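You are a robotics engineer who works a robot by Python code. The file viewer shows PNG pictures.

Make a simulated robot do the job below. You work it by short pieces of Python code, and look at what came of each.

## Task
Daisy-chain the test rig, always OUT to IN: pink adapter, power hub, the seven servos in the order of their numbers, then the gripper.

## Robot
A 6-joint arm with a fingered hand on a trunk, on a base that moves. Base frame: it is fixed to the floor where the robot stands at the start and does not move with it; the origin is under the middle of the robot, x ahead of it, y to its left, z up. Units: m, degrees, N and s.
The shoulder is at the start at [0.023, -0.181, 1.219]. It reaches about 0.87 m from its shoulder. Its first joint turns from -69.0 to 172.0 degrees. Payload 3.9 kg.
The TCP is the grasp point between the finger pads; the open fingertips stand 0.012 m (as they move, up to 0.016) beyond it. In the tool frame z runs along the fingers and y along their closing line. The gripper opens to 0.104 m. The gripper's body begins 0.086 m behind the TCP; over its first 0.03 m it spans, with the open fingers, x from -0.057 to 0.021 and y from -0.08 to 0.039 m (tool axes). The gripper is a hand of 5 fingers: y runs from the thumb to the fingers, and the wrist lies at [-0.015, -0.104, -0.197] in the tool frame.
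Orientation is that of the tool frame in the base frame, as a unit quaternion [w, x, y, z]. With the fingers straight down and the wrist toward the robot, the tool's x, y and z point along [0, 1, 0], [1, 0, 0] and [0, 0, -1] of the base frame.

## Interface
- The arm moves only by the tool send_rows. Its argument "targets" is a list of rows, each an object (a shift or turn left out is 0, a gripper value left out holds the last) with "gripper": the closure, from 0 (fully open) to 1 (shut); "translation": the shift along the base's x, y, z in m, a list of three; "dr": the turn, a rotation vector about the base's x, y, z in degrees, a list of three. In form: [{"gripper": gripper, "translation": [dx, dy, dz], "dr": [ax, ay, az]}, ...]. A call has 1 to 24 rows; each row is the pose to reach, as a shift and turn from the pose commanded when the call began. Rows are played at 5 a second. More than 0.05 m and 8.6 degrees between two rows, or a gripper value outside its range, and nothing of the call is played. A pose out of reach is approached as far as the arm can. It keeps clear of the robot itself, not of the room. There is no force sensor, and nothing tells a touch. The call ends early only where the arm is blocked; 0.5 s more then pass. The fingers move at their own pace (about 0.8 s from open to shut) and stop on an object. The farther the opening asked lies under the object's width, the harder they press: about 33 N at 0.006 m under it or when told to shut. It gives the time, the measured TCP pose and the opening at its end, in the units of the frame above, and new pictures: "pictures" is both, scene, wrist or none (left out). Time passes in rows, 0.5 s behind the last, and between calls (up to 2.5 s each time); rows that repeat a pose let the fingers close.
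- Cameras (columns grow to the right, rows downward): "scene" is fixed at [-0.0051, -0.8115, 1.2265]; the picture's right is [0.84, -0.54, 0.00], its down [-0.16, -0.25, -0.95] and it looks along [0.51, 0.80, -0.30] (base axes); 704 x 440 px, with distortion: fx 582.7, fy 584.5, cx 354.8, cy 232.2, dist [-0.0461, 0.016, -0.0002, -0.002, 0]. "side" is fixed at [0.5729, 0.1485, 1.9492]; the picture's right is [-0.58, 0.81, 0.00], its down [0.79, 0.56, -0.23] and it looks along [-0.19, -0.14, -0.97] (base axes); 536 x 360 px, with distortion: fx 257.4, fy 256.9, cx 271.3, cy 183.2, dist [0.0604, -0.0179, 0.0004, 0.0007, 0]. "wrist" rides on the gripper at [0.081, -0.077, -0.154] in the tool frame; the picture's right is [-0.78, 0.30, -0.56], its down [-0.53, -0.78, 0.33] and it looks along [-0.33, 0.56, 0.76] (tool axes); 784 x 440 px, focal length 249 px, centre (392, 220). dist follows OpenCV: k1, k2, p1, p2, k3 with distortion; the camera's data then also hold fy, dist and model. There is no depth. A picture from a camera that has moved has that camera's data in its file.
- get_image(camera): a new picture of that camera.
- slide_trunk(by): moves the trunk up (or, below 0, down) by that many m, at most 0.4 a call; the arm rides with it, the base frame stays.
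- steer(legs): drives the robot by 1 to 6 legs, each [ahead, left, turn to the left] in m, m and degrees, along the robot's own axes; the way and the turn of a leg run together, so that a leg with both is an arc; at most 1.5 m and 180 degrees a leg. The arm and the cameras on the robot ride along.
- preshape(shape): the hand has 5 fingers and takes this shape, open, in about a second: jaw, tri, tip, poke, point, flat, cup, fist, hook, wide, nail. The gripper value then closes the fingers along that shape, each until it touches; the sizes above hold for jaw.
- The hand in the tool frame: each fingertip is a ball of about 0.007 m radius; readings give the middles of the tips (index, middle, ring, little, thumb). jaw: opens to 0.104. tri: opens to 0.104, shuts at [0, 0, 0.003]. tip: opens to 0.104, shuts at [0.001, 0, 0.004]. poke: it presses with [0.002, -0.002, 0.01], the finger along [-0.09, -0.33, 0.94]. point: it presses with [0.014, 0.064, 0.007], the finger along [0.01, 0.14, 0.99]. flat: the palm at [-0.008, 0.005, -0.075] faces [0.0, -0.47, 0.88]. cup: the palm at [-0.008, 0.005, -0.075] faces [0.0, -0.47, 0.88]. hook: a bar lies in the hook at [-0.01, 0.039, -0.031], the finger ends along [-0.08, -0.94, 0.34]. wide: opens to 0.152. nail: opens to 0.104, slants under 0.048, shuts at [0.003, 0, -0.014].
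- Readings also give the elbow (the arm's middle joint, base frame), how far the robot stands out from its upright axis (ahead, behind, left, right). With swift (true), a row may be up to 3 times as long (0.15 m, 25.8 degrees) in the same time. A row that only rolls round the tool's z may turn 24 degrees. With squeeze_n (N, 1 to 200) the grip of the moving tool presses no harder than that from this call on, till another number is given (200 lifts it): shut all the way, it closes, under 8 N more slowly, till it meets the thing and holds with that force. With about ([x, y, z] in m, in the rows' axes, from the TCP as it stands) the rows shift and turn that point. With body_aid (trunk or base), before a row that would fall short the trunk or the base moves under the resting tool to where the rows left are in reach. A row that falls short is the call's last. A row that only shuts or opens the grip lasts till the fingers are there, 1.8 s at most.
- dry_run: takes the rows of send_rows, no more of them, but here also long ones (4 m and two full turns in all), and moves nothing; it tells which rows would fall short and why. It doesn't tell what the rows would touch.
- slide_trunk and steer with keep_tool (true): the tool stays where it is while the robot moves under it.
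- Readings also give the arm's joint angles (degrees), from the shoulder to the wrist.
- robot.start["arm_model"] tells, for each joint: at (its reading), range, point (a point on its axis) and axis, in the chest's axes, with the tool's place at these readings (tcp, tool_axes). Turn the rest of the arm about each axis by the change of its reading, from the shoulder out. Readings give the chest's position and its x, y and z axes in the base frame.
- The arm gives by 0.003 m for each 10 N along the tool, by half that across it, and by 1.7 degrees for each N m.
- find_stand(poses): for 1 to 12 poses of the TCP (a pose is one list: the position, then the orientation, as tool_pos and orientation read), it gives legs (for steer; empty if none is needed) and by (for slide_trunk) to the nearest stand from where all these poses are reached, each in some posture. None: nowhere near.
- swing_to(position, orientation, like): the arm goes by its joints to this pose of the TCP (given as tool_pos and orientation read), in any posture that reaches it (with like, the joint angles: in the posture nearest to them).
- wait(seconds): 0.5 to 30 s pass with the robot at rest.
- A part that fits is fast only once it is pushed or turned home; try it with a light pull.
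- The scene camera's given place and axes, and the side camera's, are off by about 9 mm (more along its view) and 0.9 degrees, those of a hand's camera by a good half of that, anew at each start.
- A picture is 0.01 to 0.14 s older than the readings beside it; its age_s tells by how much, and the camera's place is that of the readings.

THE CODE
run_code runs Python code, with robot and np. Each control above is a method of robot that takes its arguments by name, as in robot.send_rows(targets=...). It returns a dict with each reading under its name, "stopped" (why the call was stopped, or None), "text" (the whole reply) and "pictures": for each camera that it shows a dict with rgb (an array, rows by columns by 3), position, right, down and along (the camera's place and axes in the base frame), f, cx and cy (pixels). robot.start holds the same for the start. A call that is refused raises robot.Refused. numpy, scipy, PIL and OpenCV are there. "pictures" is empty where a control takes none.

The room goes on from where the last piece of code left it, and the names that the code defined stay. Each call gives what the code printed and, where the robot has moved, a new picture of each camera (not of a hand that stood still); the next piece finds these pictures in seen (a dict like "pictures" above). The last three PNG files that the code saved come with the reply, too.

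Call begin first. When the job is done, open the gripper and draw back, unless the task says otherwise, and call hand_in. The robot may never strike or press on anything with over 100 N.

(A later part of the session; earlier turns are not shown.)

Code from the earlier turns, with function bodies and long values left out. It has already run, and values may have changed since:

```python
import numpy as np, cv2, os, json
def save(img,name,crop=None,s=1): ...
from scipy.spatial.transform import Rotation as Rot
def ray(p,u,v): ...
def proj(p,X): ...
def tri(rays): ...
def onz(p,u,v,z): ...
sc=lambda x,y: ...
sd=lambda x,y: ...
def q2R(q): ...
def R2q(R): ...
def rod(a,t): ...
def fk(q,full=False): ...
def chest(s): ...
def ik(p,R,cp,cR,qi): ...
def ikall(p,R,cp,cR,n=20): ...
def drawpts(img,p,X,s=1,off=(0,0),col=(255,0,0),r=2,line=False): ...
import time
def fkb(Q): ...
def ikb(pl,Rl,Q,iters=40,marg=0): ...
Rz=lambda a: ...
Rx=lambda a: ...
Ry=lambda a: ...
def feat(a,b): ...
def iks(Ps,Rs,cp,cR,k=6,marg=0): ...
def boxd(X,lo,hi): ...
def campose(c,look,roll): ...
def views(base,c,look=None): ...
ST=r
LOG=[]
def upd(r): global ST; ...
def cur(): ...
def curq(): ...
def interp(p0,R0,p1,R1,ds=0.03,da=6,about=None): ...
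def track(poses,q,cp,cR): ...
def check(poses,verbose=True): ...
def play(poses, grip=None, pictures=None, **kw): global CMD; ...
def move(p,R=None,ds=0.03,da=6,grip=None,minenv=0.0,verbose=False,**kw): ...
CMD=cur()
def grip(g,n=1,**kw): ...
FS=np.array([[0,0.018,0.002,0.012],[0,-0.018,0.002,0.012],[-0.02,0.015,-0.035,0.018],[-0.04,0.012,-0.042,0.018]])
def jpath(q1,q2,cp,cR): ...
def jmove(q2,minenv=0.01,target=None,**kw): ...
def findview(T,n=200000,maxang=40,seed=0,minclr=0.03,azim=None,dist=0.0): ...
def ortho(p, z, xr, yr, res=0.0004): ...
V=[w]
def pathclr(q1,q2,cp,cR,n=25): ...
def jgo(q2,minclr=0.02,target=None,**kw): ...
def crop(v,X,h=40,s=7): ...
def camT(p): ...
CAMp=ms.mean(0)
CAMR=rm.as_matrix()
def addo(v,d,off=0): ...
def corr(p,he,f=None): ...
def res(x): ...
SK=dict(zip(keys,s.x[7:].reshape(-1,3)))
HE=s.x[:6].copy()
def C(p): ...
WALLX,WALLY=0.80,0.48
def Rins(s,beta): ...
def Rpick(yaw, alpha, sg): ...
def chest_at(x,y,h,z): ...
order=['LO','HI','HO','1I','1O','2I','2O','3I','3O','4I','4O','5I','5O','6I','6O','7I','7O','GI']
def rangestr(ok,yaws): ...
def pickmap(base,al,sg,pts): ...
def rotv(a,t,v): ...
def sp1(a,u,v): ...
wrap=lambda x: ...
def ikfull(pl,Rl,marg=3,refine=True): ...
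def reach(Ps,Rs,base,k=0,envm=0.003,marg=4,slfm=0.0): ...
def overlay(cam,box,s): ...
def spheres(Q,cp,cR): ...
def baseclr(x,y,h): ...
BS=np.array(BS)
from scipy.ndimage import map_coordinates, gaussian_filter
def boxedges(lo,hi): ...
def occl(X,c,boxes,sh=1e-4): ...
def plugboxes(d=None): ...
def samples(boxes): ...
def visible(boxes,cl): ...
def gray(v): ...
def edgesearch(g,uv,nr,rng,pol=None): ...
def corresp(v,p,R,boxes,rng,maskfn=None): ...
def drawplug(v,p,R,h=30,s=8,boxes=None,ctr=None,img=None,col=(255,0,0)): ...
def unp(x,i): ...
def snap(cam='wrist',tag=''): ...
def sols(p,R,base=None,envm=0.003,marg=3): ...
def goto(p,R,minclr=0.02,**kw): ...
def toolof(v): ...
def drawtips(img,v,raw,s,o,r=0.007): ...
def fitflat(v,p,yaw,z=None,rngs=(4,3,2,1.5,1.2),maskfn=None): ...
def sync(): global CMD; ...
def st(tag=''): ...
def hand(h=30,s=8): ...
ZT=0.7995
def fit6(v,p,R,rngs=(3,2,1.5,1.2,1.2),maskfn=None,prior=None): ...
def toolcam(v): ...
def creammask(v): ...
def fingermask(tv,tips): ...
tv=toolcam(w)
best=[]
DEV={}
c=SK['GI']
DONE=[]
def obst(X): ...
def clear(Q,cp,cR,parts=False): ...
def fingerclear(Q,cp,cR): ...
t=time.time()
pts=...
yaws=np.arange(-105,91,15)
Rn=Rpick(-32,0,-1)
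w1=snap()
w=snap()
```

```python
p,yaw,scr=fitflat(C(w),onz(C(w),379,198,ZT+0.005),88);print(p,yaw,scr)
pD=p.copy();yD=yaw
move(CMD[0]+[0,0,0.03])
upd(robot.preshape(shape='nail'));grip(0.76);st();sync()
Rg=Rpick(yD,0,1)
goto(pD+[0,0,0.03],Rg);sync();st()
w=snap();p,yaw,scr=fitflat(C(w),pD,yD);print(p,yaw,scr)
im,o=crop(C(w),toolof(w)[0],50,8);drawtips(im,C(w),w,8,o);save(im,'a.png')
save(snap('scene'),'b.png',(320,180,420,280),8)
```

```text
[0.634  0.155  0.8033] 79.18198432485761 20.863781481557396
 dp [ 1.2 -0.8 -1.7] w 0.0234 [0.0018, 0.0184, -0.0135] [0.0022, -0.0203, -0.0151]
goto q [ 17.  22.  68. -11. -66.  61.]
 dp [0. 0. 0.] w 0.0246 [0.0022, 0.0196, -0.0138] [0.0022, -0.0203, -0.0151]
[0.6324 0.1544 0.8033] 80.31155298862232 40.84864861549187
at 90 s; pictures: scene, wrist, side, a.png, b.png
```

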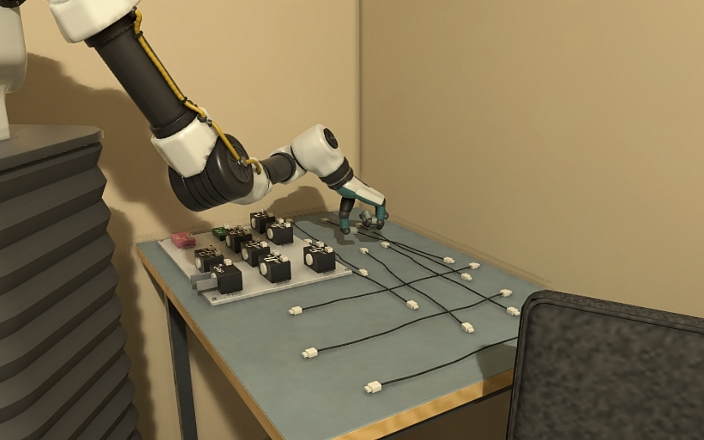

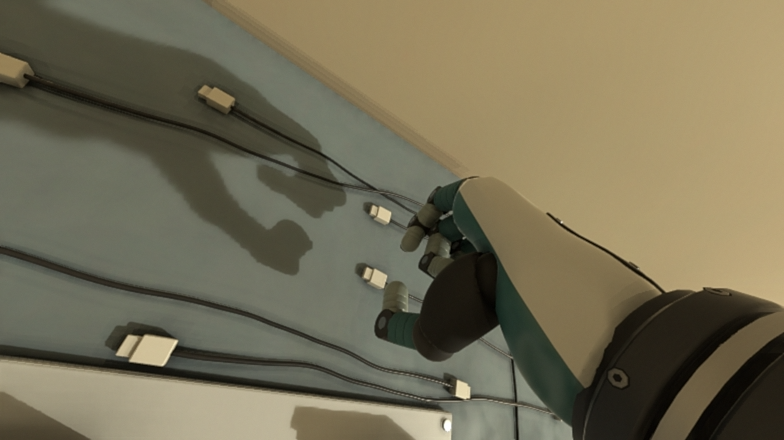

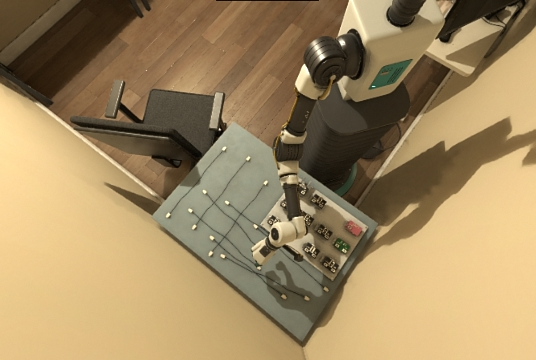

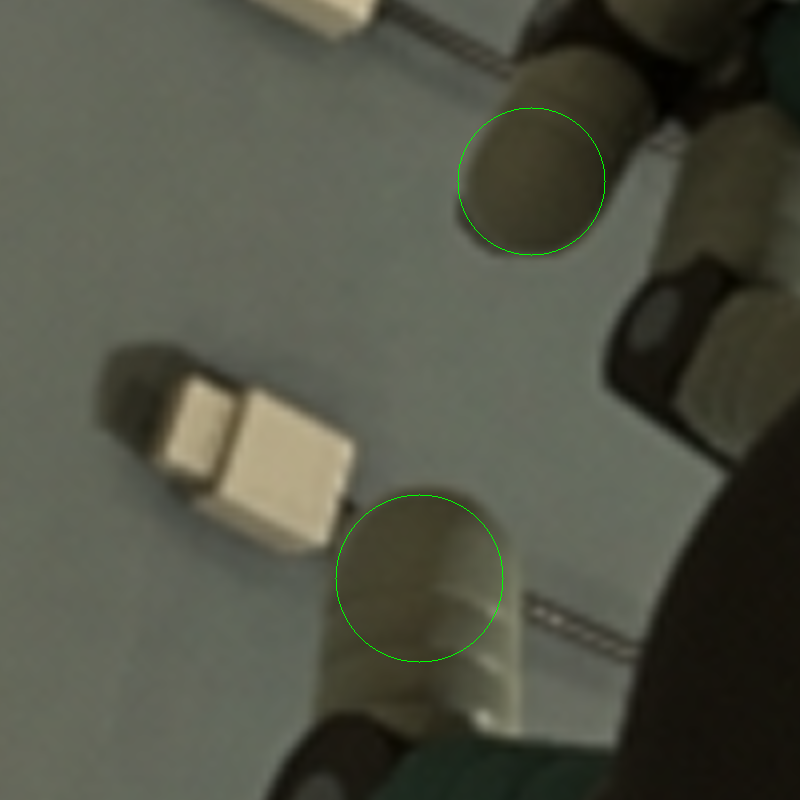

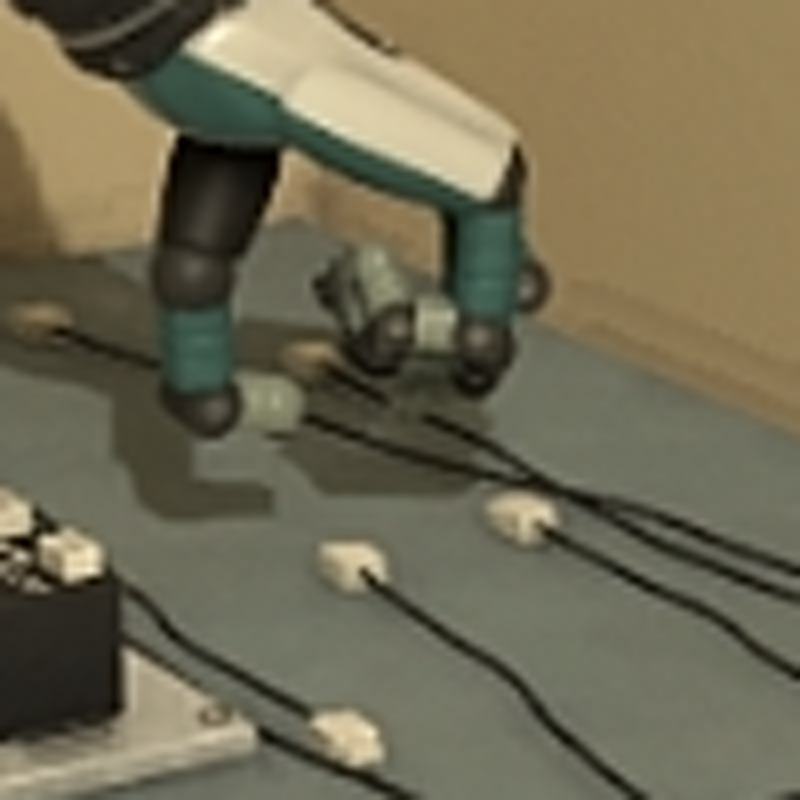

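```python
pD=p.copy();yD=yaw;Rg=Rpick(yD,0,1)
tipc=np.array([0.0026,-0.0003,-0.014])
tgt=pD-Rg@tipc;tgt[2]=ZT-0.002
move(tgt,Rg,ds=0.008,minenv=-0.03);st()
ims=[hand()]
for dz in (-0.004,-0.006,-0.008):
    tgt[2]=ZT+dz;move(tgt,minenv=-0.03);st(dz)
ims.append(hand())
grip(1.0,squeeze_n=5);st('closed');ims.append(hand())
grip(1.0,3);st('closed')
move(CMD[0]+[0,0,0.008],ds=0.004,minenv=-0.03);st('lift');ims.append(hand())
move(CMD[0]+[0,0,0.016],ds=0.008,minenv=-0.03);st('lift');ims.append(hand())
upd(robot.wait(seconds=3));st('wait');ims.append(hand())
save(np.vstack([np.hstack(ims[:3]),np.hstack(ims[3:])]),'a.png')
save(snap('scene'),'b.png',(320,200,400,280),8)
```

```text
dp [ 0.1 -0.6 -1.3] w 0.0246 [0.0022, 0.0196, -0.0138] [0.0022, -0.0203, -0.0151]
-0.004 dp [ 0.5 -1.4 -0.2] w 0.0246 [0.0022, 0.0196, -0.0138] [0.0022, -0.0203, -0.0151]
-0.006 dp [ 0.7 -0.1 -0.3] w 0.0247 [0.0022, 0.0196, -0.0138] [0.0022, -0.0203, -0.0151]
-0.008 dp [ 0.2 -0.7  1.3] w 0.0249 [0.0022, 0.0196, -0.0138] [0.0022, -0.0203, -0.0151]
closed dp [ 0.5 -0.4  1.2] w 0.0135 [0.0026, 0.0124, -0.0138] [0.0023, -0.0139, -0.0152]
closed dp [ 0.5 -0.4  1.2] w 0.0084 [0.0031, 0.01, -0.0132] [0.0032, -0.0126, -0.0151]
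lift dp [ 0.8 -1.8 -1.2] w 0.008 [0.0031, 0.01, -0.0132] [0.0032, -0.0126, -0.0151]
lift dp [ 0.3 -1.9  0.3] w 0.008 [0.0031, 0.01, -0.0132] [0.0032, -0.0126, -0.0151]
wait dp [ 0.6 -1.6  0.5] w 0.0084 [0.0037, 0.0097, -0.0146] [0.0032, -0.0126, -0.0151]
at 101 s; pictures: scene, wrist, side, a.png, b.png
```

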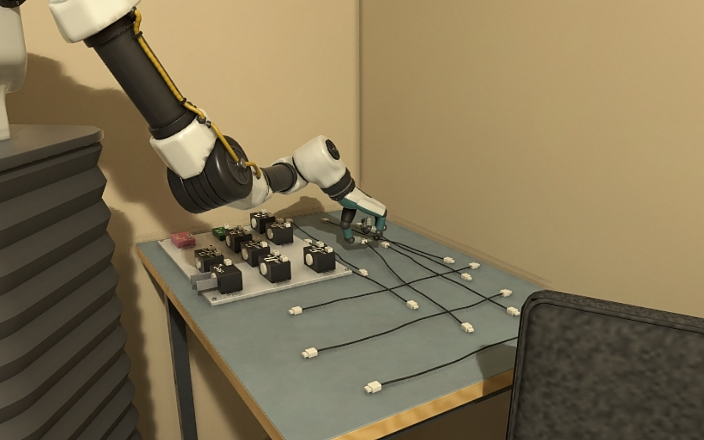

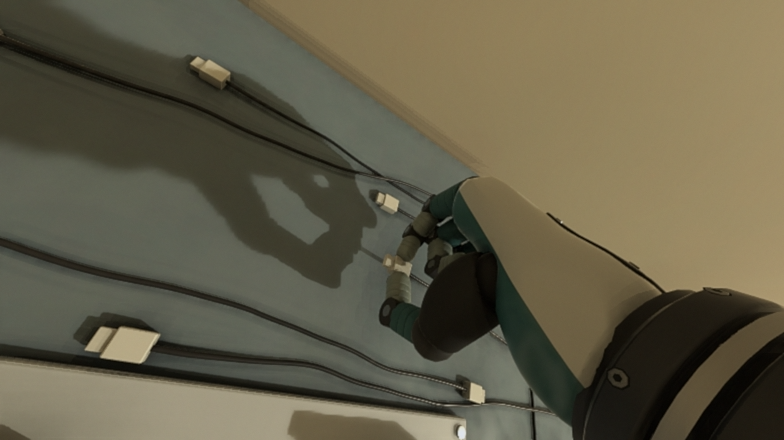

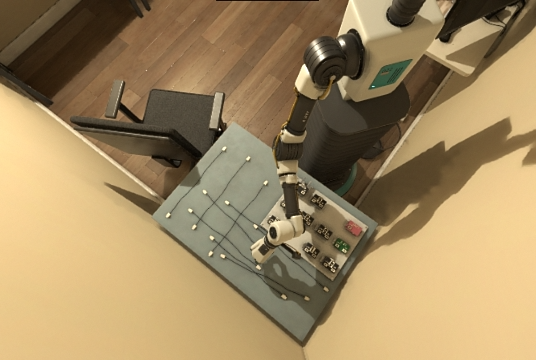

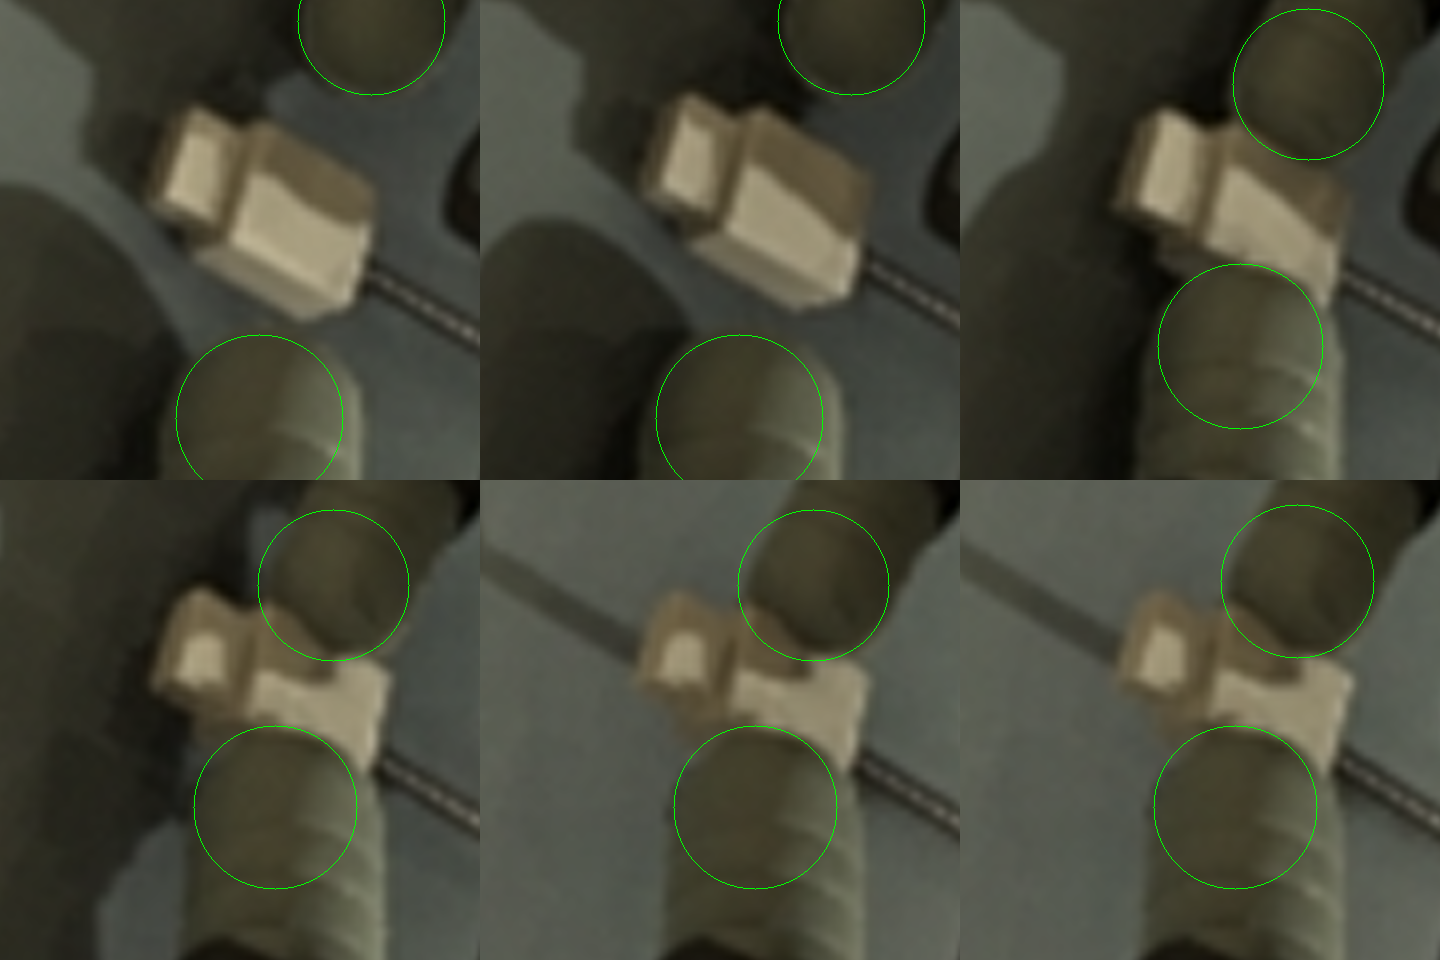

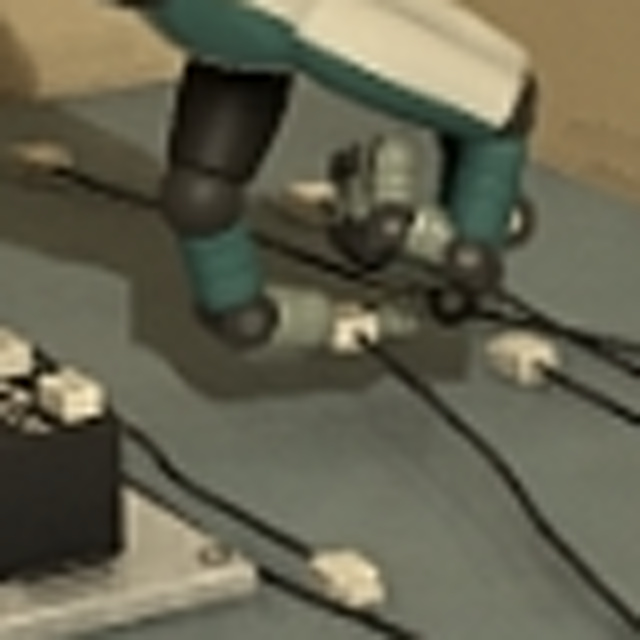

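```python
ws=[snap() for i in range(4)]
avg=np.mean([v['rgb'].astype(float) for v in ws],0)
print([np.std(v['rgb'][240:290,370:420]-avg[240:290,370:420]) for v in ws])
def chroma(a):
    a=a.astype(float);return (a[...,0]-a[...,1])
def show(a,lo,hi,s=10):
    g=np.clip((a-lo)/(hi-lo)*255,0,255).astype(np.uint8);return cv2.resize(np.dstack([g]*3) if g.ndim==2 else g,None,fx=s,fy=s,interpolation=cv2.INTER_NEAREST)
roi=np.s_[242:290,372:420]
save(np.hstack([show(avg[roi],30,200),show(chroma(avg)[roi],-10,30),show((avg[...,0]-avg[...,2])[roi],0,70)]),'a.png')
```

```text
[np.float64(1.735525944938754), np.float64(0.8216424546804609), np.float64(0.6961149928950916), np.float64(1.1225935501724962)]
at 101 s; pictures: a.png
```

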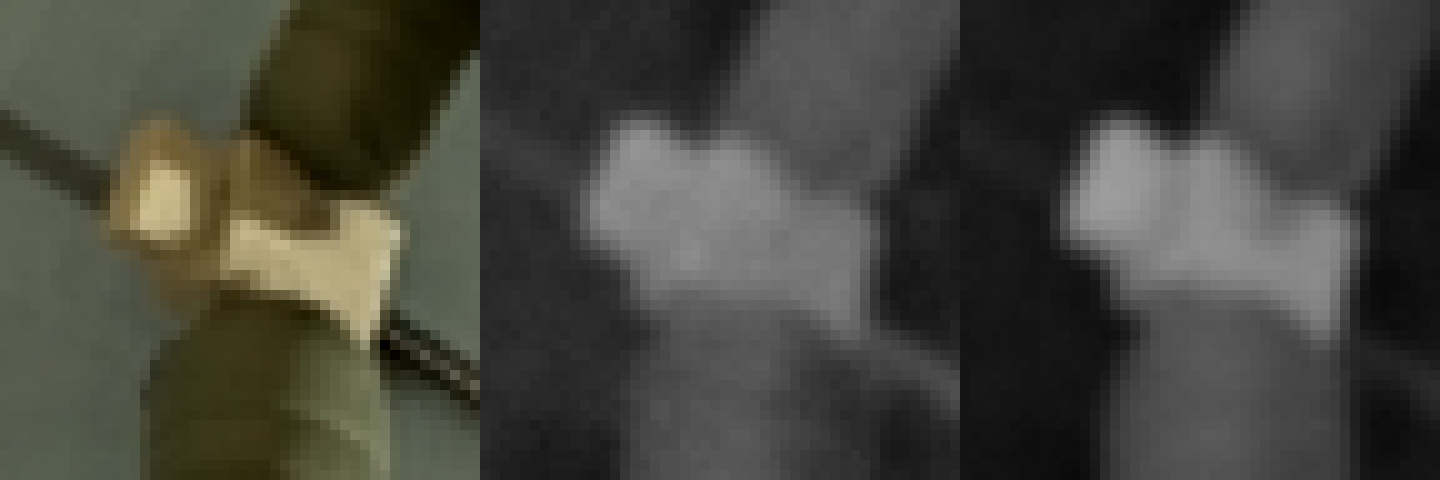

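```python
def chro(v):
    if '_c' not in v:
        a=v['rgb'].astype(float);v['_c']=gaussian_filter((a[...,0]-a[...,1])*2+(a[...,0]-a[...,2])*1.0,0.4)
    return v['_c']
def corresp(v,p,R,boxes,rng,maskfn=None):
    cl=(v['position']-p)@R;X,T,vis,f0,f1,N0,N1=visible(boxes,cl)
    idx=np.nonzero(vis)[0];Xw=p+X[idx]@R.T;uv=proj(v,Xw);tg=proj(v,Xw+0.01*T[idx]@R.T)-uv;L=np.linalg.norm(tg,axis=1)*100;tg/=np.linalg.norm(tg,axis=1)[:,None]
    nr=np.c_[-tg[:,1],tg[:,0]]
    out=proj(v,Xw+1e-4*(N0+N1)[idx]@R.T)-uv;nr*=np.sign((out*nr).sum(1)+1e-12)[:,None]
    sil=(f0[idx]<=0)|(f1[idx]<=0)
    # true outline: the ray just outside misses both boxes
    Xo=X[idx]+3e-4*(N0+N1)[idx];far=Xo+(Xo-cl)*0.5
    outl=sil&~occl(far,cl,boxes,0)
    off,mag=edgesearch(gray(v),uv,nr,rng,None)
    offc,magc=edgesearch(chro(v),uv,nr,rng,np.full(len(uv),-1))
    w=np.clip((mag-8)/35,0,1)*0.4
    wc=np.clip((magc-5)/15,0,1)
    agree=(np.abs(off-offc)<0.6)&(mag>25)
    off=np.where(outl,np.where(agree,0.5*(off+offc),offc),off);w=np.where(outl,wc,w)*np.sqrt(np.minimum(L/10,1.5))
    if maskfn is not None: w=w*maskfn(uv,Xw)
    return idx,uv+nr*off[:,None],nr,w
SHAPE='nail'
def fingermask(tv,tips):
    D0=(np.array([0,0.5,-0.85]),np.array([0,-0.55,-0.83])) if SHAPE=='tip' else (np.array([0,0.95,-0.3]),np.array([0,-1,0]))
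    def fn(uv,Xw):
        w=np.ones(len(uv))
        for t,r,d in ((tips[0],0.007,D0[0]),(tips[4],0.0078,D0[1])):
            for s in (0,0.004,0.008,0.012,0.016,0.02):
                c=t+d*s;D=Xw-tv['position'];L=np.linalg.norm(D,axis=1);D=D/L[:,None];a=D@(c-tv['position'])
                dist=np.linalg.norm(np.cross(D,c-tv['position']),axis=1)
                w[(dist<r+0.0005)&(a-np.sqrt(np.maximum(r*r-dist**2,0))<L+0.002)]=0
        return w
    return fn
def inhand(ws,R0,nstart=12,verbose=True,p0=None,spread=12):
    v=dict(ws[0]);v['rgb']=np.mean([x['rgb'].astype(float) for x in ws],0).round().astype(np.uint8);tv=toolcam(v);tips=v['tips']
    mid=(tips[0]+tips[4])/2;dn=-R0[:,2]
    def prior(p,R): return np.r_[((p-mid)@R[:,1])/0.0006,((p-mid)@R[:,2]+0.003)/0.005,Rot.from_matrix(R@R0.T).as_rotvec(degrees=True)/40]*0.3
    rs=np.random.RandomState(0);best=[]
    for i in range(nstart):
        Ri=R0@Rot.from_rotvec(rs.randn(3)*spread*np.array([1,0.5,0.6])*(i>0),degrees=True).as_matrix()
        pi=(mid+dn*0.003 if p0 is None else p0)+R0@(rs.randn(3)*[0.0012,0.0003,0.001])*(i>0)
        p_,R_,s_=fit6(tv,pi,Ri,maskfn=fingermask(tv,tips),prior=prior);best.append((s_,p_,R_))
    best.sort(key=lambda b:-b[0])
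    if verbose:
        for s_,p_,R_ in best[:4]: print(round(s_,1),'p',np.round(p_*1000,2),'mid in plug',np.round((mid-p_)@R_*1000,1),'rpy',np.round(Rot.from_matrix(R0.T@R_).as_rotvec(degrees=True),1))
    return best,tv
R0=Rpick(0,0,1).T
best,tv=inhand(ws,R0)
save(np.hstack([drawplug(tv,b[1],b[2],h=22,s=10) for b in best[:3]]),'a.png')
```

```text
30.4 p [  1.83  -1.49 -10.62] mid in plug [1.7 0.1 4.2] rpy [ 1.8 -1.2  0.5]
30.3 p [  1.81  -1.45 -10.59] mid in plug [1.7 0.1 4.2] rpy [ 1.3 -1.3  0.7]
30.3 p [  1.81  -1.45 -10.58] mid in plug [1.7 0.1 4.2] rpy [ 1.2 -1.3  0.7]
30.3 p [  1.8   -1.43 -10.56] mid in plug [1.7 0.1 4.2] rpy [ 0.9 -1.4  0.7]
at 101 s; pictures: a.png
```

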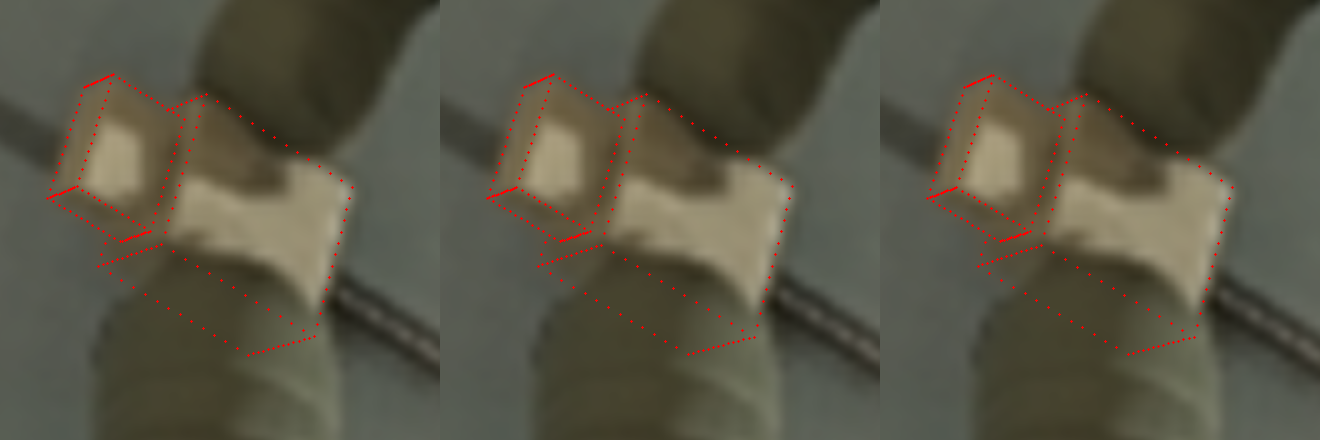

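```python
SHAPE='tip'
idx=[i for i,v in enumerate(LOG) if 'tips' in v and v.get('f',0)<260 and 'dist' not in v and v['tips'] is not None and abs(np.array(v['tips'])[0,1]-0.0117)<0.0003 and np.array(v['tips'])[0,2]>0]
print(idx);ims=[]
for i in idx:
    best,tv=inhand([LOG[i]],Rpick(0,0,-1).T,verbose=False);s_,p_,R_=best[0];mid=(LOG[i]['tips'][0]+LOG[i]['tips'][4])/2
    print(round(s_,1),p_*1000,(mid-p_)@R_*1000,Rot.from_matrix(Rpick(0,0,-1)@R_).as_rotvec(degrees=True));ims.append(drawplug(tv,p_,R_,h=22,s=8))
save(np.hstack(ims),'a.png');SHAPE='nail'
```

```text
[15, 16, 17, 18]
17.4 [-0.1959 -0.1802  7.5097] [-0.5101  0.0018  4.8505] [1.2249 1.3203 2.2454]
19.5 [-1.0508  0.3987  9.6502] [-1.2897  0.2165  7.405 ] [ 3.6363 -0.0963  2.0014]
21.4 [-1.1176  0.7456 10.6778] [-2.1478  0.0189  9.1143] [2.3945 0.6718 5.0305]
21.9 [-1.4578  1.9857 12.311 ] [-3.031   0.1047 10.5326] [6.9461 0.0026 2.2018]
at 101 s; pictures: a.png
```

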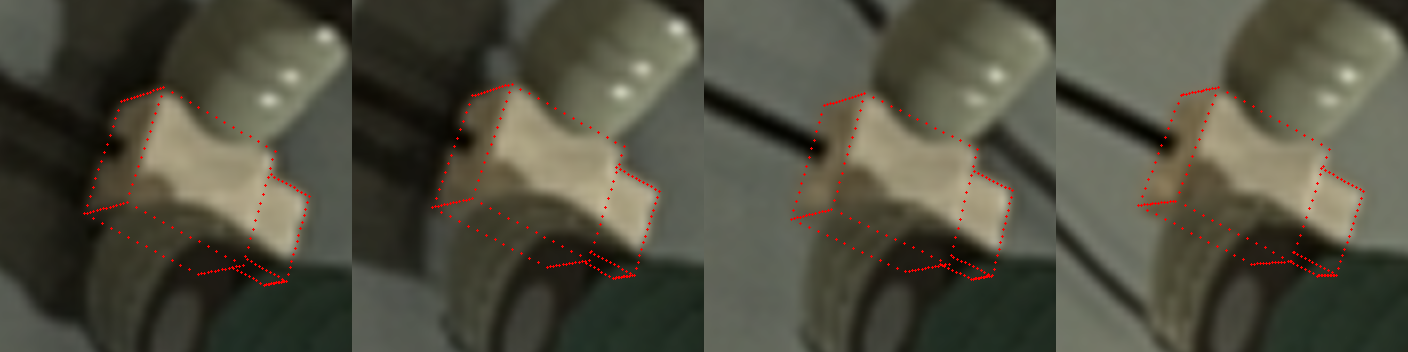

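```python
move(CMD[0]+[0,0,-0.012],minenv=-0.03)
ims=[];R0=Rpick(0,0,1).T
def rep(tag,R0,n=1):
    st(tag);ws=[snap() for i in range(n)];best,tv=inhand(ws,R0,nstart=5,verbose=False);s_,p_,R_=best[0];mid=(ws[0]['tips'][0]+ws[0]['tips'][4])/2
    print('   fit',round(s_,1),'p',np.round(p_*1000,2),'mid',np.round((mid-p_)@R_*1000,1),'rpy',np.round(Rot.from_matrix(R0.T@R_).as_rotvec(degrees=True),1),'px',np.round(proj(tv,p_)[0],2))
    return drawplug(tv,p_,R_,h=22,s=7),p_,R_
for f in (5,10,20,30):
    grip(1.0,5,squeeze_n=f);upd(robot.wait(seconds=3));ims.append(rep(f,R0)[0])
save(np.hstack(ims),'a.png')
```

```text
5 dp [ 1.2 -0.2  0.7] w 0.0085 [0.0037, 0.0097, -0.0146] [0.0032, -0.0126, -0.0151]
   fit 31.6 p [  1.99  -1.39 -10.98] mid [1.6 0.2 3.8] rpy [ 2.3 -1.9  1.2] px [399.42 267.8 ]
10 dp [ 1.2 -0.2  0.7] w 0.0074 [0.0044, 0.01, -0.0148] [0.002, -0.013, -0.0149]
   fit 31.9 p [  1.56  -1.45 -10.76] mid [1.8 0.1 4. ] rpy [ 2.2 -2.   4.5] px [399.67 268.2 ]
20 dp [ 1.2 -0.2  0.7] w 0.0065 [0.0041, 0.0092, -0.0142] [0.0033, -0.0119, -0.0143]
   fit 28.1 p [  1.69  -1.32 -10.61] mid [2.1 0.2 3.6] rpy [ 3.8 -1.8  0.9] px [399.47 268.  ]
30 dp [ 1.2 -0.2  0.7] w 0.0057 [0.0049, 0.0087, -0.014] [0.0029, -0.012, -0.0163]
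   fit 25.2 p [  2.4   -2.41 -11.71] mid [1.7 0.1 3.5] rpy [13.  -2.5 -2.5] px [399.17 268.6 ]
at 118 s; pictures: scene, wrist, side, a.png
```

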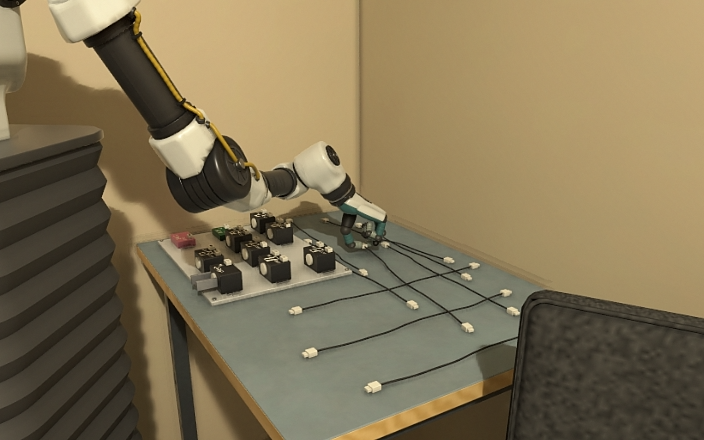

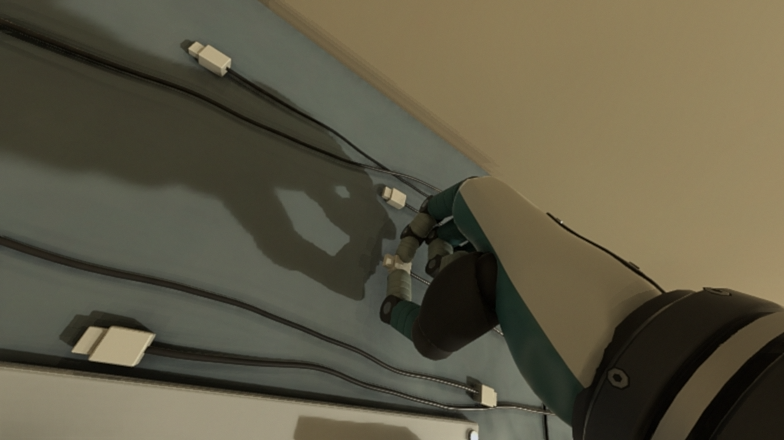

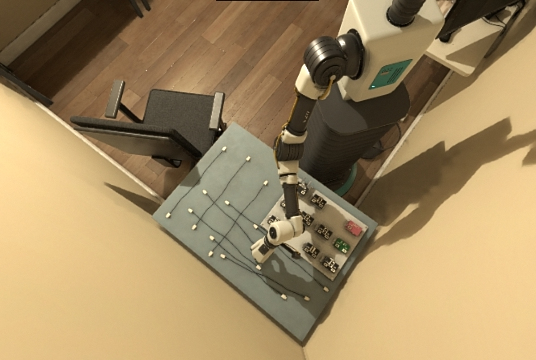

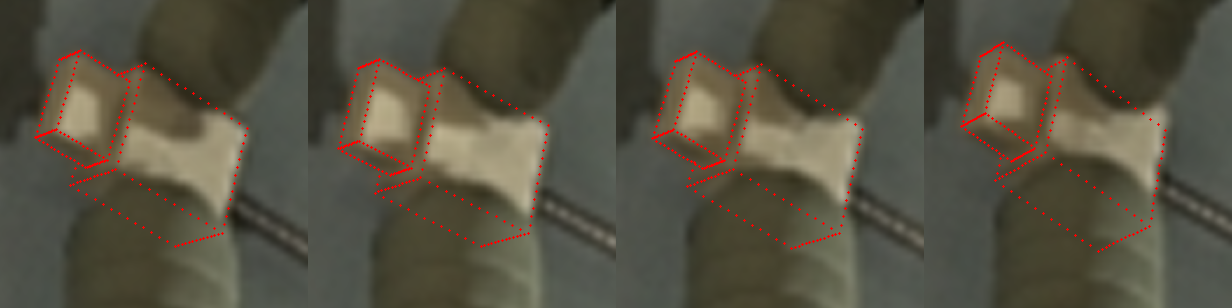

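```python
grip(1.0,2,squeeze_n=10)
Rn=Rpick(125,0,1)
move([0.625,0.148,CMD[0][2]],Rn,minenv=-0.03,verbose=True)
move([0.625,0.148,ZT-0.005],ds=0.005,minenv=-0.03);st()
grip(0.76,2);st()
move(CMD[0]+[0,0,0.04],ds=0.012,minenv=-0.03)
w=snap()
def findplug(v,p,yaw,dp=0.006,dy=30,n=14,z=None):
    rs=np.random.RandomState(0);c=[fitflat(v,np.array(p)+np.r_[rs.uniform(-dp,dp,2),0]*(i>0),yaw+rs.uniform(-dy,dy)*(i>0),z) for i in range(n)]
    return max(c,key=lambda x:x[2])
p,yaw,scr=findplug(C(w),[0.625,0.15,ZT],110);print(p,yaw,scr)
save(np.hstack([drawplug(C(w),p,Rz(yaw),h=30,s=8),ortho(C(w),ZT+0.004,(0.53,0.77),(0.0,0.3),0.0005)[:480]]),'a.png')
```

```text
n=8 ikerr=0.0000 env=0.046 self=0.068 maxdq=8 qend=[  9.  31.  72.  26. -46.   8.]
 dp [-0.3 -0.1 -0.6] w 0.0059 [0.0041, 0.0095, -0.0137] [0.0047, -0.013, -0.0148]
 dp [-0.5 -0.4 -0.8] w 0.026 [0.0014, 0.0205, -0.0139] [0.0018, -0.02, -0.0156]
[0.6222 0.1522 0.8033] 109.58241660934002 46.64956022986241
at 125 s; pictures: scene, wrist, side, a.png
```

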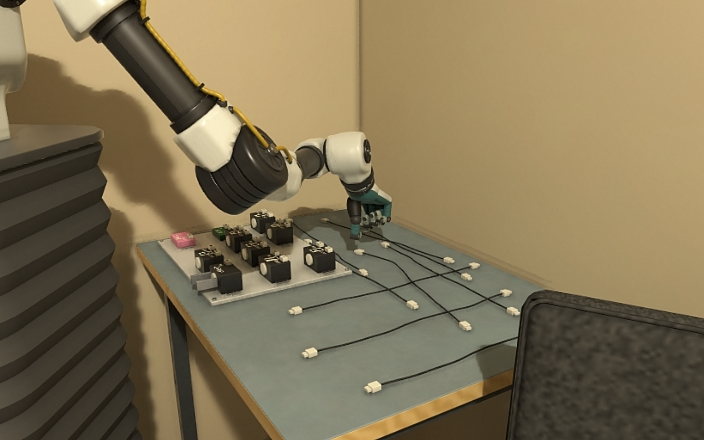

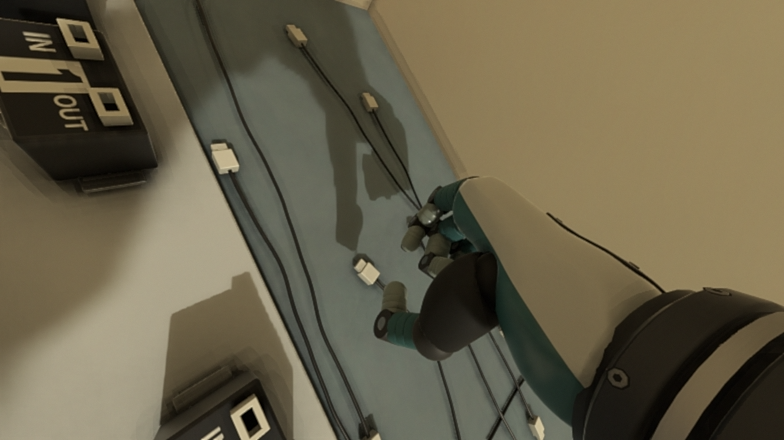

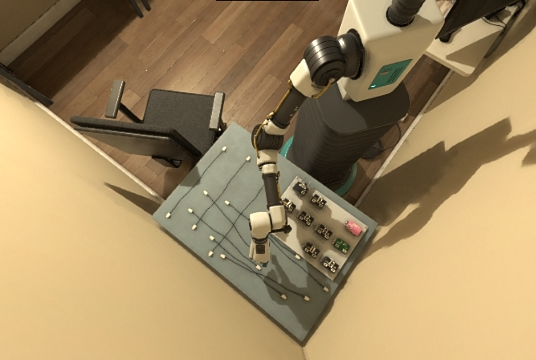

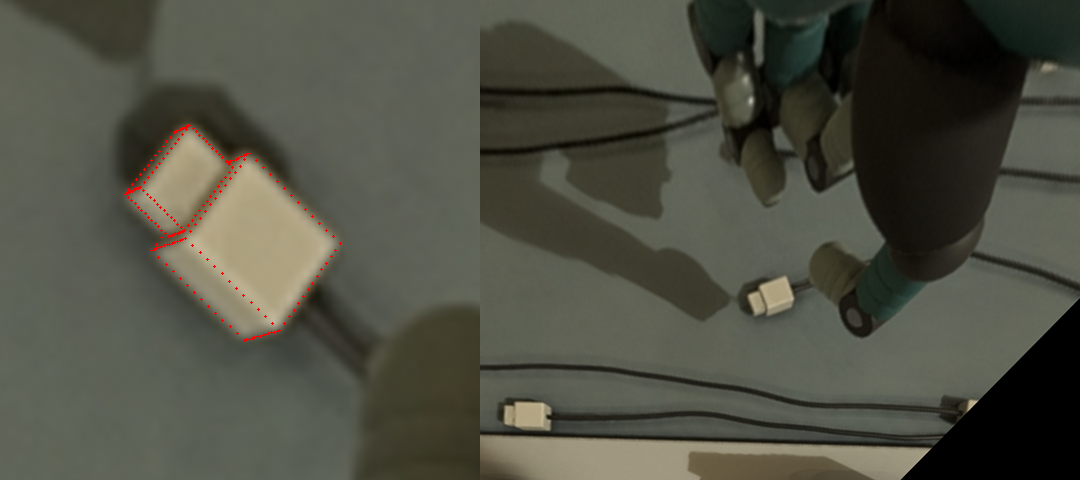

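```python
pD=p.copy();yD=yaw;AL=32
Rg=Rpick(yD,AL,1);n=Rz(yD)[:,0]
tipc=np.array([0.003,-0.001,-0.0142])
def tipat(p,n,h,back=0.002): return np.array([p[0],p[1],ZT+h])-n*back
move(tipat(pD,n,0.035)-Rg@tipc,Rg,minenv=-0.0,verbose=True);sync()
w=snap();p,yaw,scr=findplug(C(w),pD,yD,0.002,5,4);print(p,yaw,scr)
pD=p.copy();yD=yaw;Rg=Rpick(yD,AL,1);n=Rz(yD)[:,0]
ims=[]
def plugrel(w,p,yaw):
    p2,y2,s2=findplug(C(w),p,yaw,0.002,5,3);tp,tR=toolof(w);mid=tp+tR@((w['tips'][0]+w['tips'][4])/2)
    return (mid-p2)@Rz(y2)*1000,s2
for h in (0.016,0.013,0.011,0.009,0.0075):
    move(tipat(pD,n,h)-Rg@tipc,Rg,ds=0.008,minenv=-0.03);st(h);print('   ',ST['fingertips'][1:4],np.round(Rot.from_matrix(cur()[1]@Rg.T).as_rotvec(degrees=True),2))
    w=snap();print('   ',plugrel(w,pD,yD),(toolof(w)[0]-CMD[0])*1000)
    im,o=crop(C(w),toolof(w)[0]+toolof(w)[1]@tipc,40,5);drawtips(im,C(w),w,5,o);ims.append(im)
save(np.hstack(ims[2:]),'a.png')
save(snap('scene'),'b.png',(320,190,420,290),8)
```

```text
n=6 ikerr=0.0000 env=0.037 self=0.106 maxdq=7 qend=[  4.  40.  71.  62. -35.  17.]
[0.6211 0.1516 0.8033] 109.94107519344007 32.72446895967624
0.016 dp [-1.   0.2 -1.1] w 0.0258 [0.0014, 0.0205, -0.0139] [0.0018, -0.02, -0.0156]
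    [[-0.0089, -0.0035, -0.0471], [-0.0246, -0.0064, -0.0557], [-0.0356, -0.0085, -0.0608]] [-0.03 -0.24  0.07]
    (array([-2.3619, -0.4574, 10.6226]), np.float64(34.05371845909844)) [ 0.4522  1.7331 -1.3154]
0.013 dp [ 0.6  0.3 -1.1] w 0.0258 [0.0014, 0.0205, -0.0139] [0.0018, -0.02, -0.0156]
    [[-0.0089, -0.0035, -0.0471], [-0.0246, -0.0064, -0.0557], [-0.0356, -0.0085, -0.0608]] [-0.03 -0.24  0.07]
    (array([-2.603 , -1.3047,  7.0145]), np.float64(36.25663039217541)) [ 1.2257  2.626  -1.9306]
0.011 dp [ 0.4 -1.3 -1.6] w 0.0258 [0.0014, 0.0205, -0.0139] [0.0018, -0.02, -0.0156]
    [[-0.0089, -0.0035, -0.0471], [-0.0246, -0.0064, -0.0557], [-0.0356, -0.0085, -0.0608]] [-0.03 -0.24  0.07]
    (array([-3.2904, -0.8836,  5.3146]), np.float64(38.192151584164)) [ 0.5101 -0.3044 -1.6211]
0.009 dp [-0.5  0.3  0. ] w 0.0258 [0.0014, 0.0205, -0.0139] [0.0029, -0.0205, -0.0149]
    [[-0.0089, -0.0035, -0.0471], [-0.0246, -0.0064, -0.0557], [-0.0356, -0.0085, -0.0608]] [-0.19 -0.27  0.08]
    (array([-2.5876,  0.4807,  5.417 ]), np.float64(34.284910645178506)) [0.4239 0.9017 0.4803]
0.0075 dp [-0.   0.2  1.2] w 0.0261 [0.0014, 0.0205, -0.0139] [0.0029, -0.0205, -0.0149]
    [[-0.0089, -0.0035, -0.0471], [-0.0246, -0.0064, -0.0557], [-0.0356, -0.0085, -0.0608]] [-0.19 -0.27  0.08]
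    (array([-2.9626, -0.177 ,  5.1355]), np.float64(37.06517092501094)) [0.944  0.8464 1.6982]
at 130 s; pictures: scene, wrist, side, a.png, b.png
```

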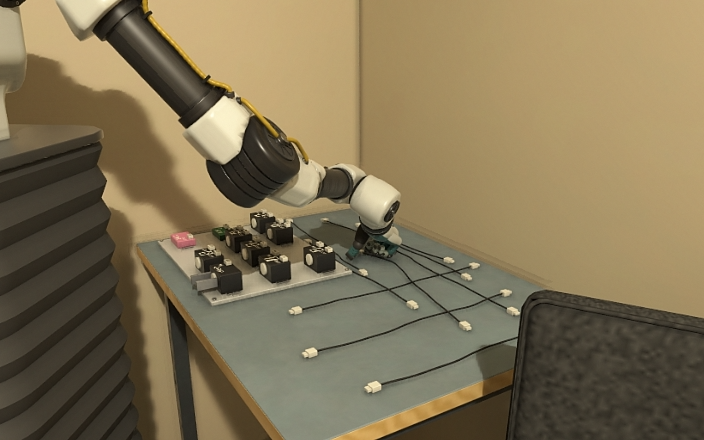

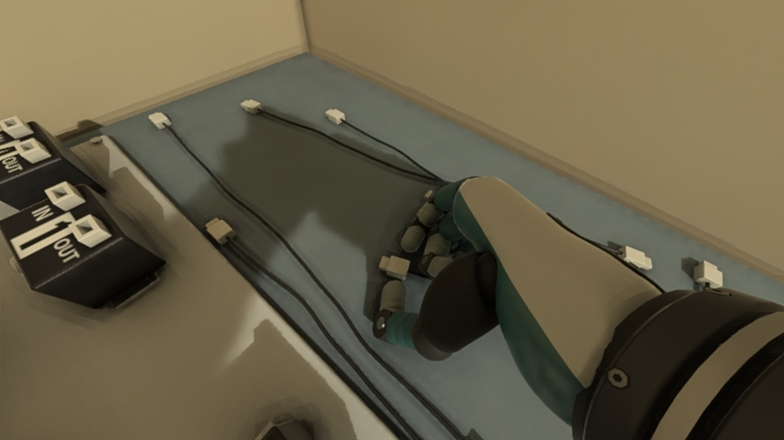

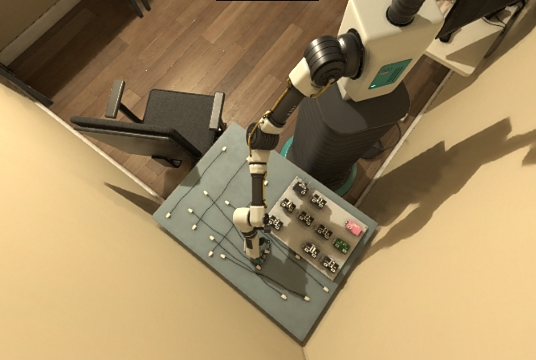

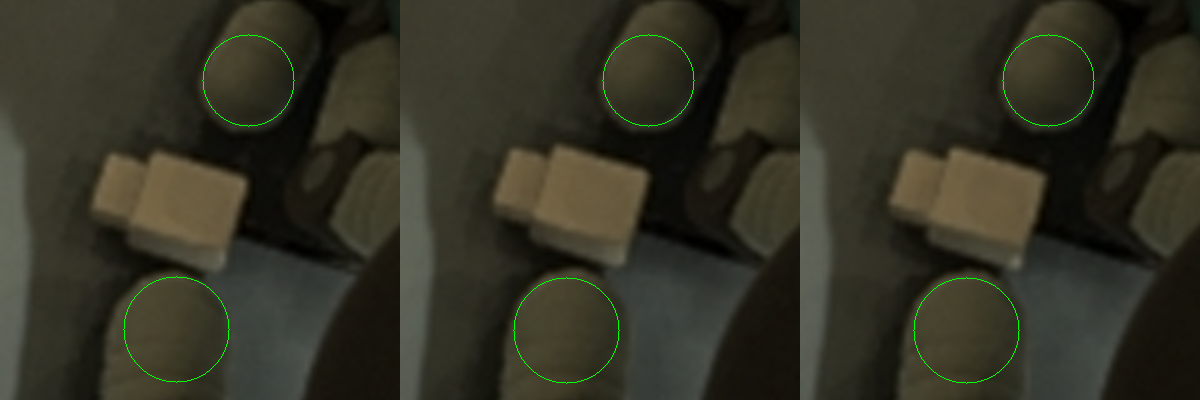

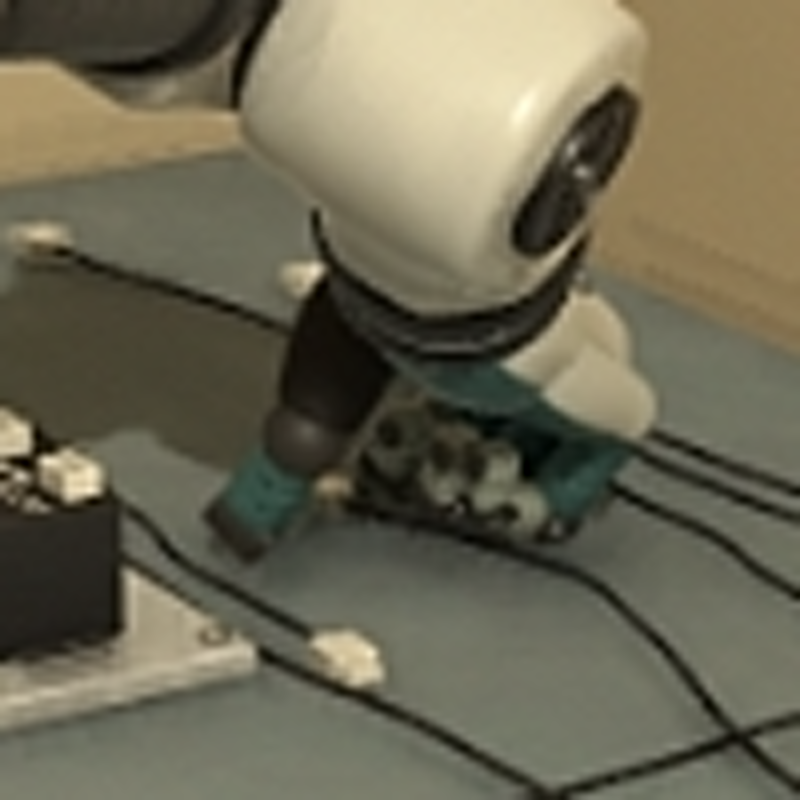

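```python
R0=Rpick(0,AL,1).T;ims=[]
grip(1.0,4,squeeze_n=5);ims.append(rep('closed',R0)[0])
move(CMD[0]+[0,0,0.012],ds=0.004,minenv=-0.03);ims.append(rep('lift',R0)[0])
grip(1.0,3,squeeze_n=10);upd(robot.wait(seconds=3));ims.append(rep('10N',R0)[0])
upd(robot.wait(seconds=8));ims.append(rep('wait',R0)[0])
save(np.hstack(ims),'a.png')
```

```text
closed dp [2.1 1.8 1.3] w 0.0095 [0.0045, 0.0058, -0.0124] [0.0029, -0.0192, -0.0157]
   fit 22.7 p [ 3.17 -5.49 -8.62] mid [-2.5 -0.2  5. ] rpy [-17.6   0.8   2. ] px [394.64 272.76]
lift dp [ 0.4  1.1 -1.6] w 0.0076 [0.0043, 0.0063, -0.0141] [0.0027, -0.0162, -0.0163]
   fit 22.3 p [  5.21  -5.29 -12.8 ] mid [-2.8  0.4  0.9] rpy [29.3  4.5  4.9] px [395.86 270.08]
10N dp [ 0.7  1.2 -1.5] w 0.0056 [0.0043, 0.0063, -0.0141] [0.0027, -0.0145, -0.0153]
   fit 24.8 p [  4.76  -4.85 -11.72] mid [-2.7  0.3  1.9] rpy [26.7  2.1  3.1] px [395.65 270.1 ]
wait dp [ 0.7  1.2 -1.5] w 0.0056 [0.0043, 0.0063, -0.0141] [0.0027, -0.0145, -0.0153]
   fit 23.7 p [  4.72  -5.01 -11.67] mid [-2.7  0.2  2.1] rpy [26.   0.6  3.1] px [395.59 270.35]
at 145 s; pictures: scene, wrist, side, a.png
```

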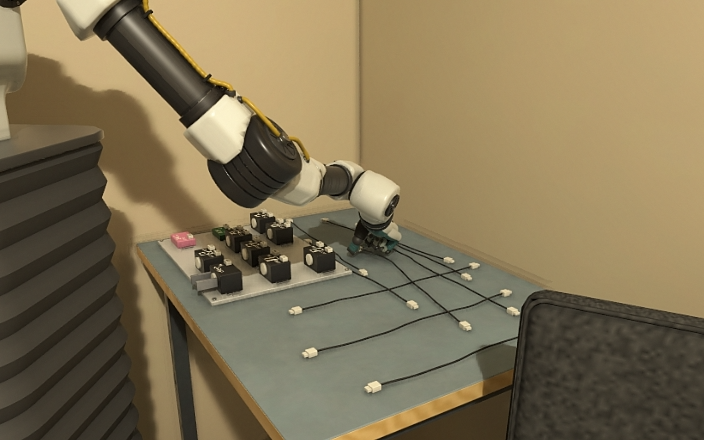

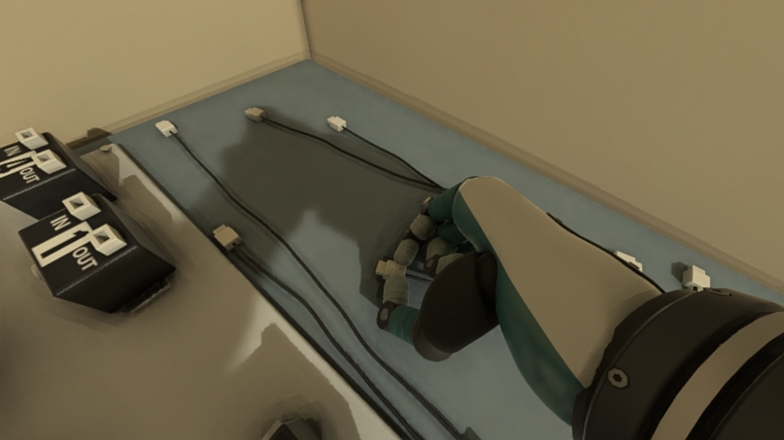

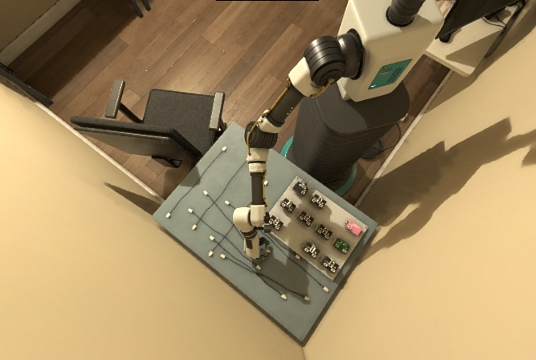

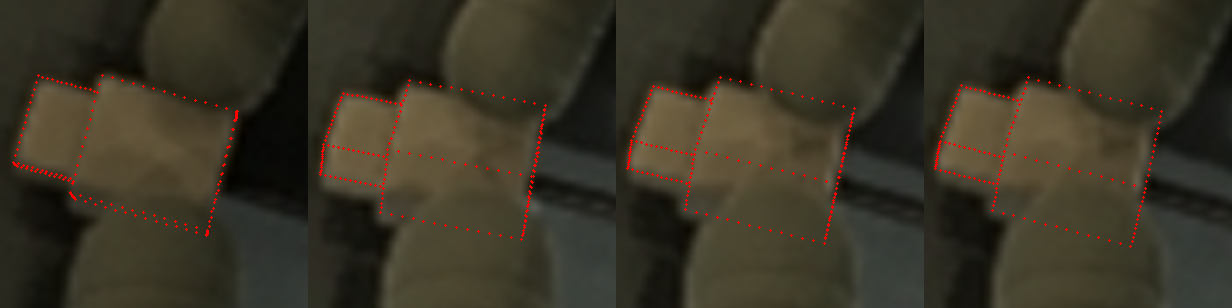

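```python
WL=[v for v in LOG if 'dist' not in v]
# best views of a socket from above
def viewq(v,X):
    d=v['position']-X;L=np.linalg.norm(d);uv=proj(v,X)[0];dep=-d@v['along']
    return (d[2]/L,dep,uv)
c=[]
for i,v in enumerate(LOG):
    if 'dist' in v: continue
    for k in ('2I','1O','3I','6I','5O','HO','LO','GI'):
        e,dep,uv=viewq(v,SK[k])
        if 15<uv[0]<360 and 15<uv[1]<425 and dep>0: c.append((round(dep/e**2,3),i,k))
print(sorted(c)[:14])
def orthoc(v,k,z,hx=0.012,hy=0.014,res=0.00006): return ortho(C(v),z,(SK[k][0]-hx,SK[k][0]+hx),(SK[k][1]-hy,SK[k][1]+hy),res)[:398,:465]
sel=[(i,k) for _,i,k in sorted(c)];sel2=[];
for i,k in sel:
    if sum(k==b for a,b in sel2)<2 and all(abs(i-a)>2 or k!=b for a,b in sel2): sel2.append((i,k))
sel2=sel2[:6];print(sel2)
ims=[orthoc(LOG[i],k,SK[k][2]) for i,k in sel2]
save(np.vstack([np.hstack(ims[:3]),np.hstack(ims[3:])]),'a.png')
save(np.hstack([ortho(C(V[1]),0.826,(0.29,0.45),(0.34,0.45),0.0002),ortho(C(V[5]),0.846,(0.28,0.44),(0.07,0.25),0.0002)[:800]]),'b.png')
```

```text
[(np.float64(0.089), 14, '2I'), (np.float64(0.09), 15, '2I'), (np.float64(0.093), 16, '2I'), (np.float64(0.108), 17, '2I'), (np.float64(0.111), 39, '2I'), (np.float64(0.114), 5, '3I'), (np.float64(0.124), 13, '2I'), (np.float64(0.156), 10, '6I'), (np.float64(0.166), 7, '1O'), (np.float64(0.173), 5, '5O'), (np.float64(0.176), 7, '5O'), (np.float64(0.185), 39, '1O'), (np.float64(0.192), 10, 'GI'), (np.float64(0.192), 18, '2I')]
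[(14, '2I'), (17, '2I'), (5, '3I'), (10, '6I'), (7, '1O'), (5, '5O')]
Traceback (most recent call last):
  File "code43", line 21, in <module>
    save(np.hstack([ortho(C(V[1]),0.826,(0.29,0.45),(0.34,0.45),0.0002),ortho(C(V[5]),0.846,(0.28,0.44),(0.07,0.25),0.0002)[:800]]),'b.png')
         ~~~~~~~~~^^^^^^^^^^^^^^^^^^^^^^^^^^^^^^^^^^^^^^^^^^^^^^^^^^^^^^^^^^^^^^^^^^^^^^^^^^^^^^^^^^^^^^^^^^^^^^^^^^^^^^^^^^^^^^^^^
ValueError: all the input array dimensions except for the concatenation axis must match exactly, but along dimension 0, the array at index 0 has size 801 and the array at index 1 has size 800
at 145 s; pictures: a.png
```

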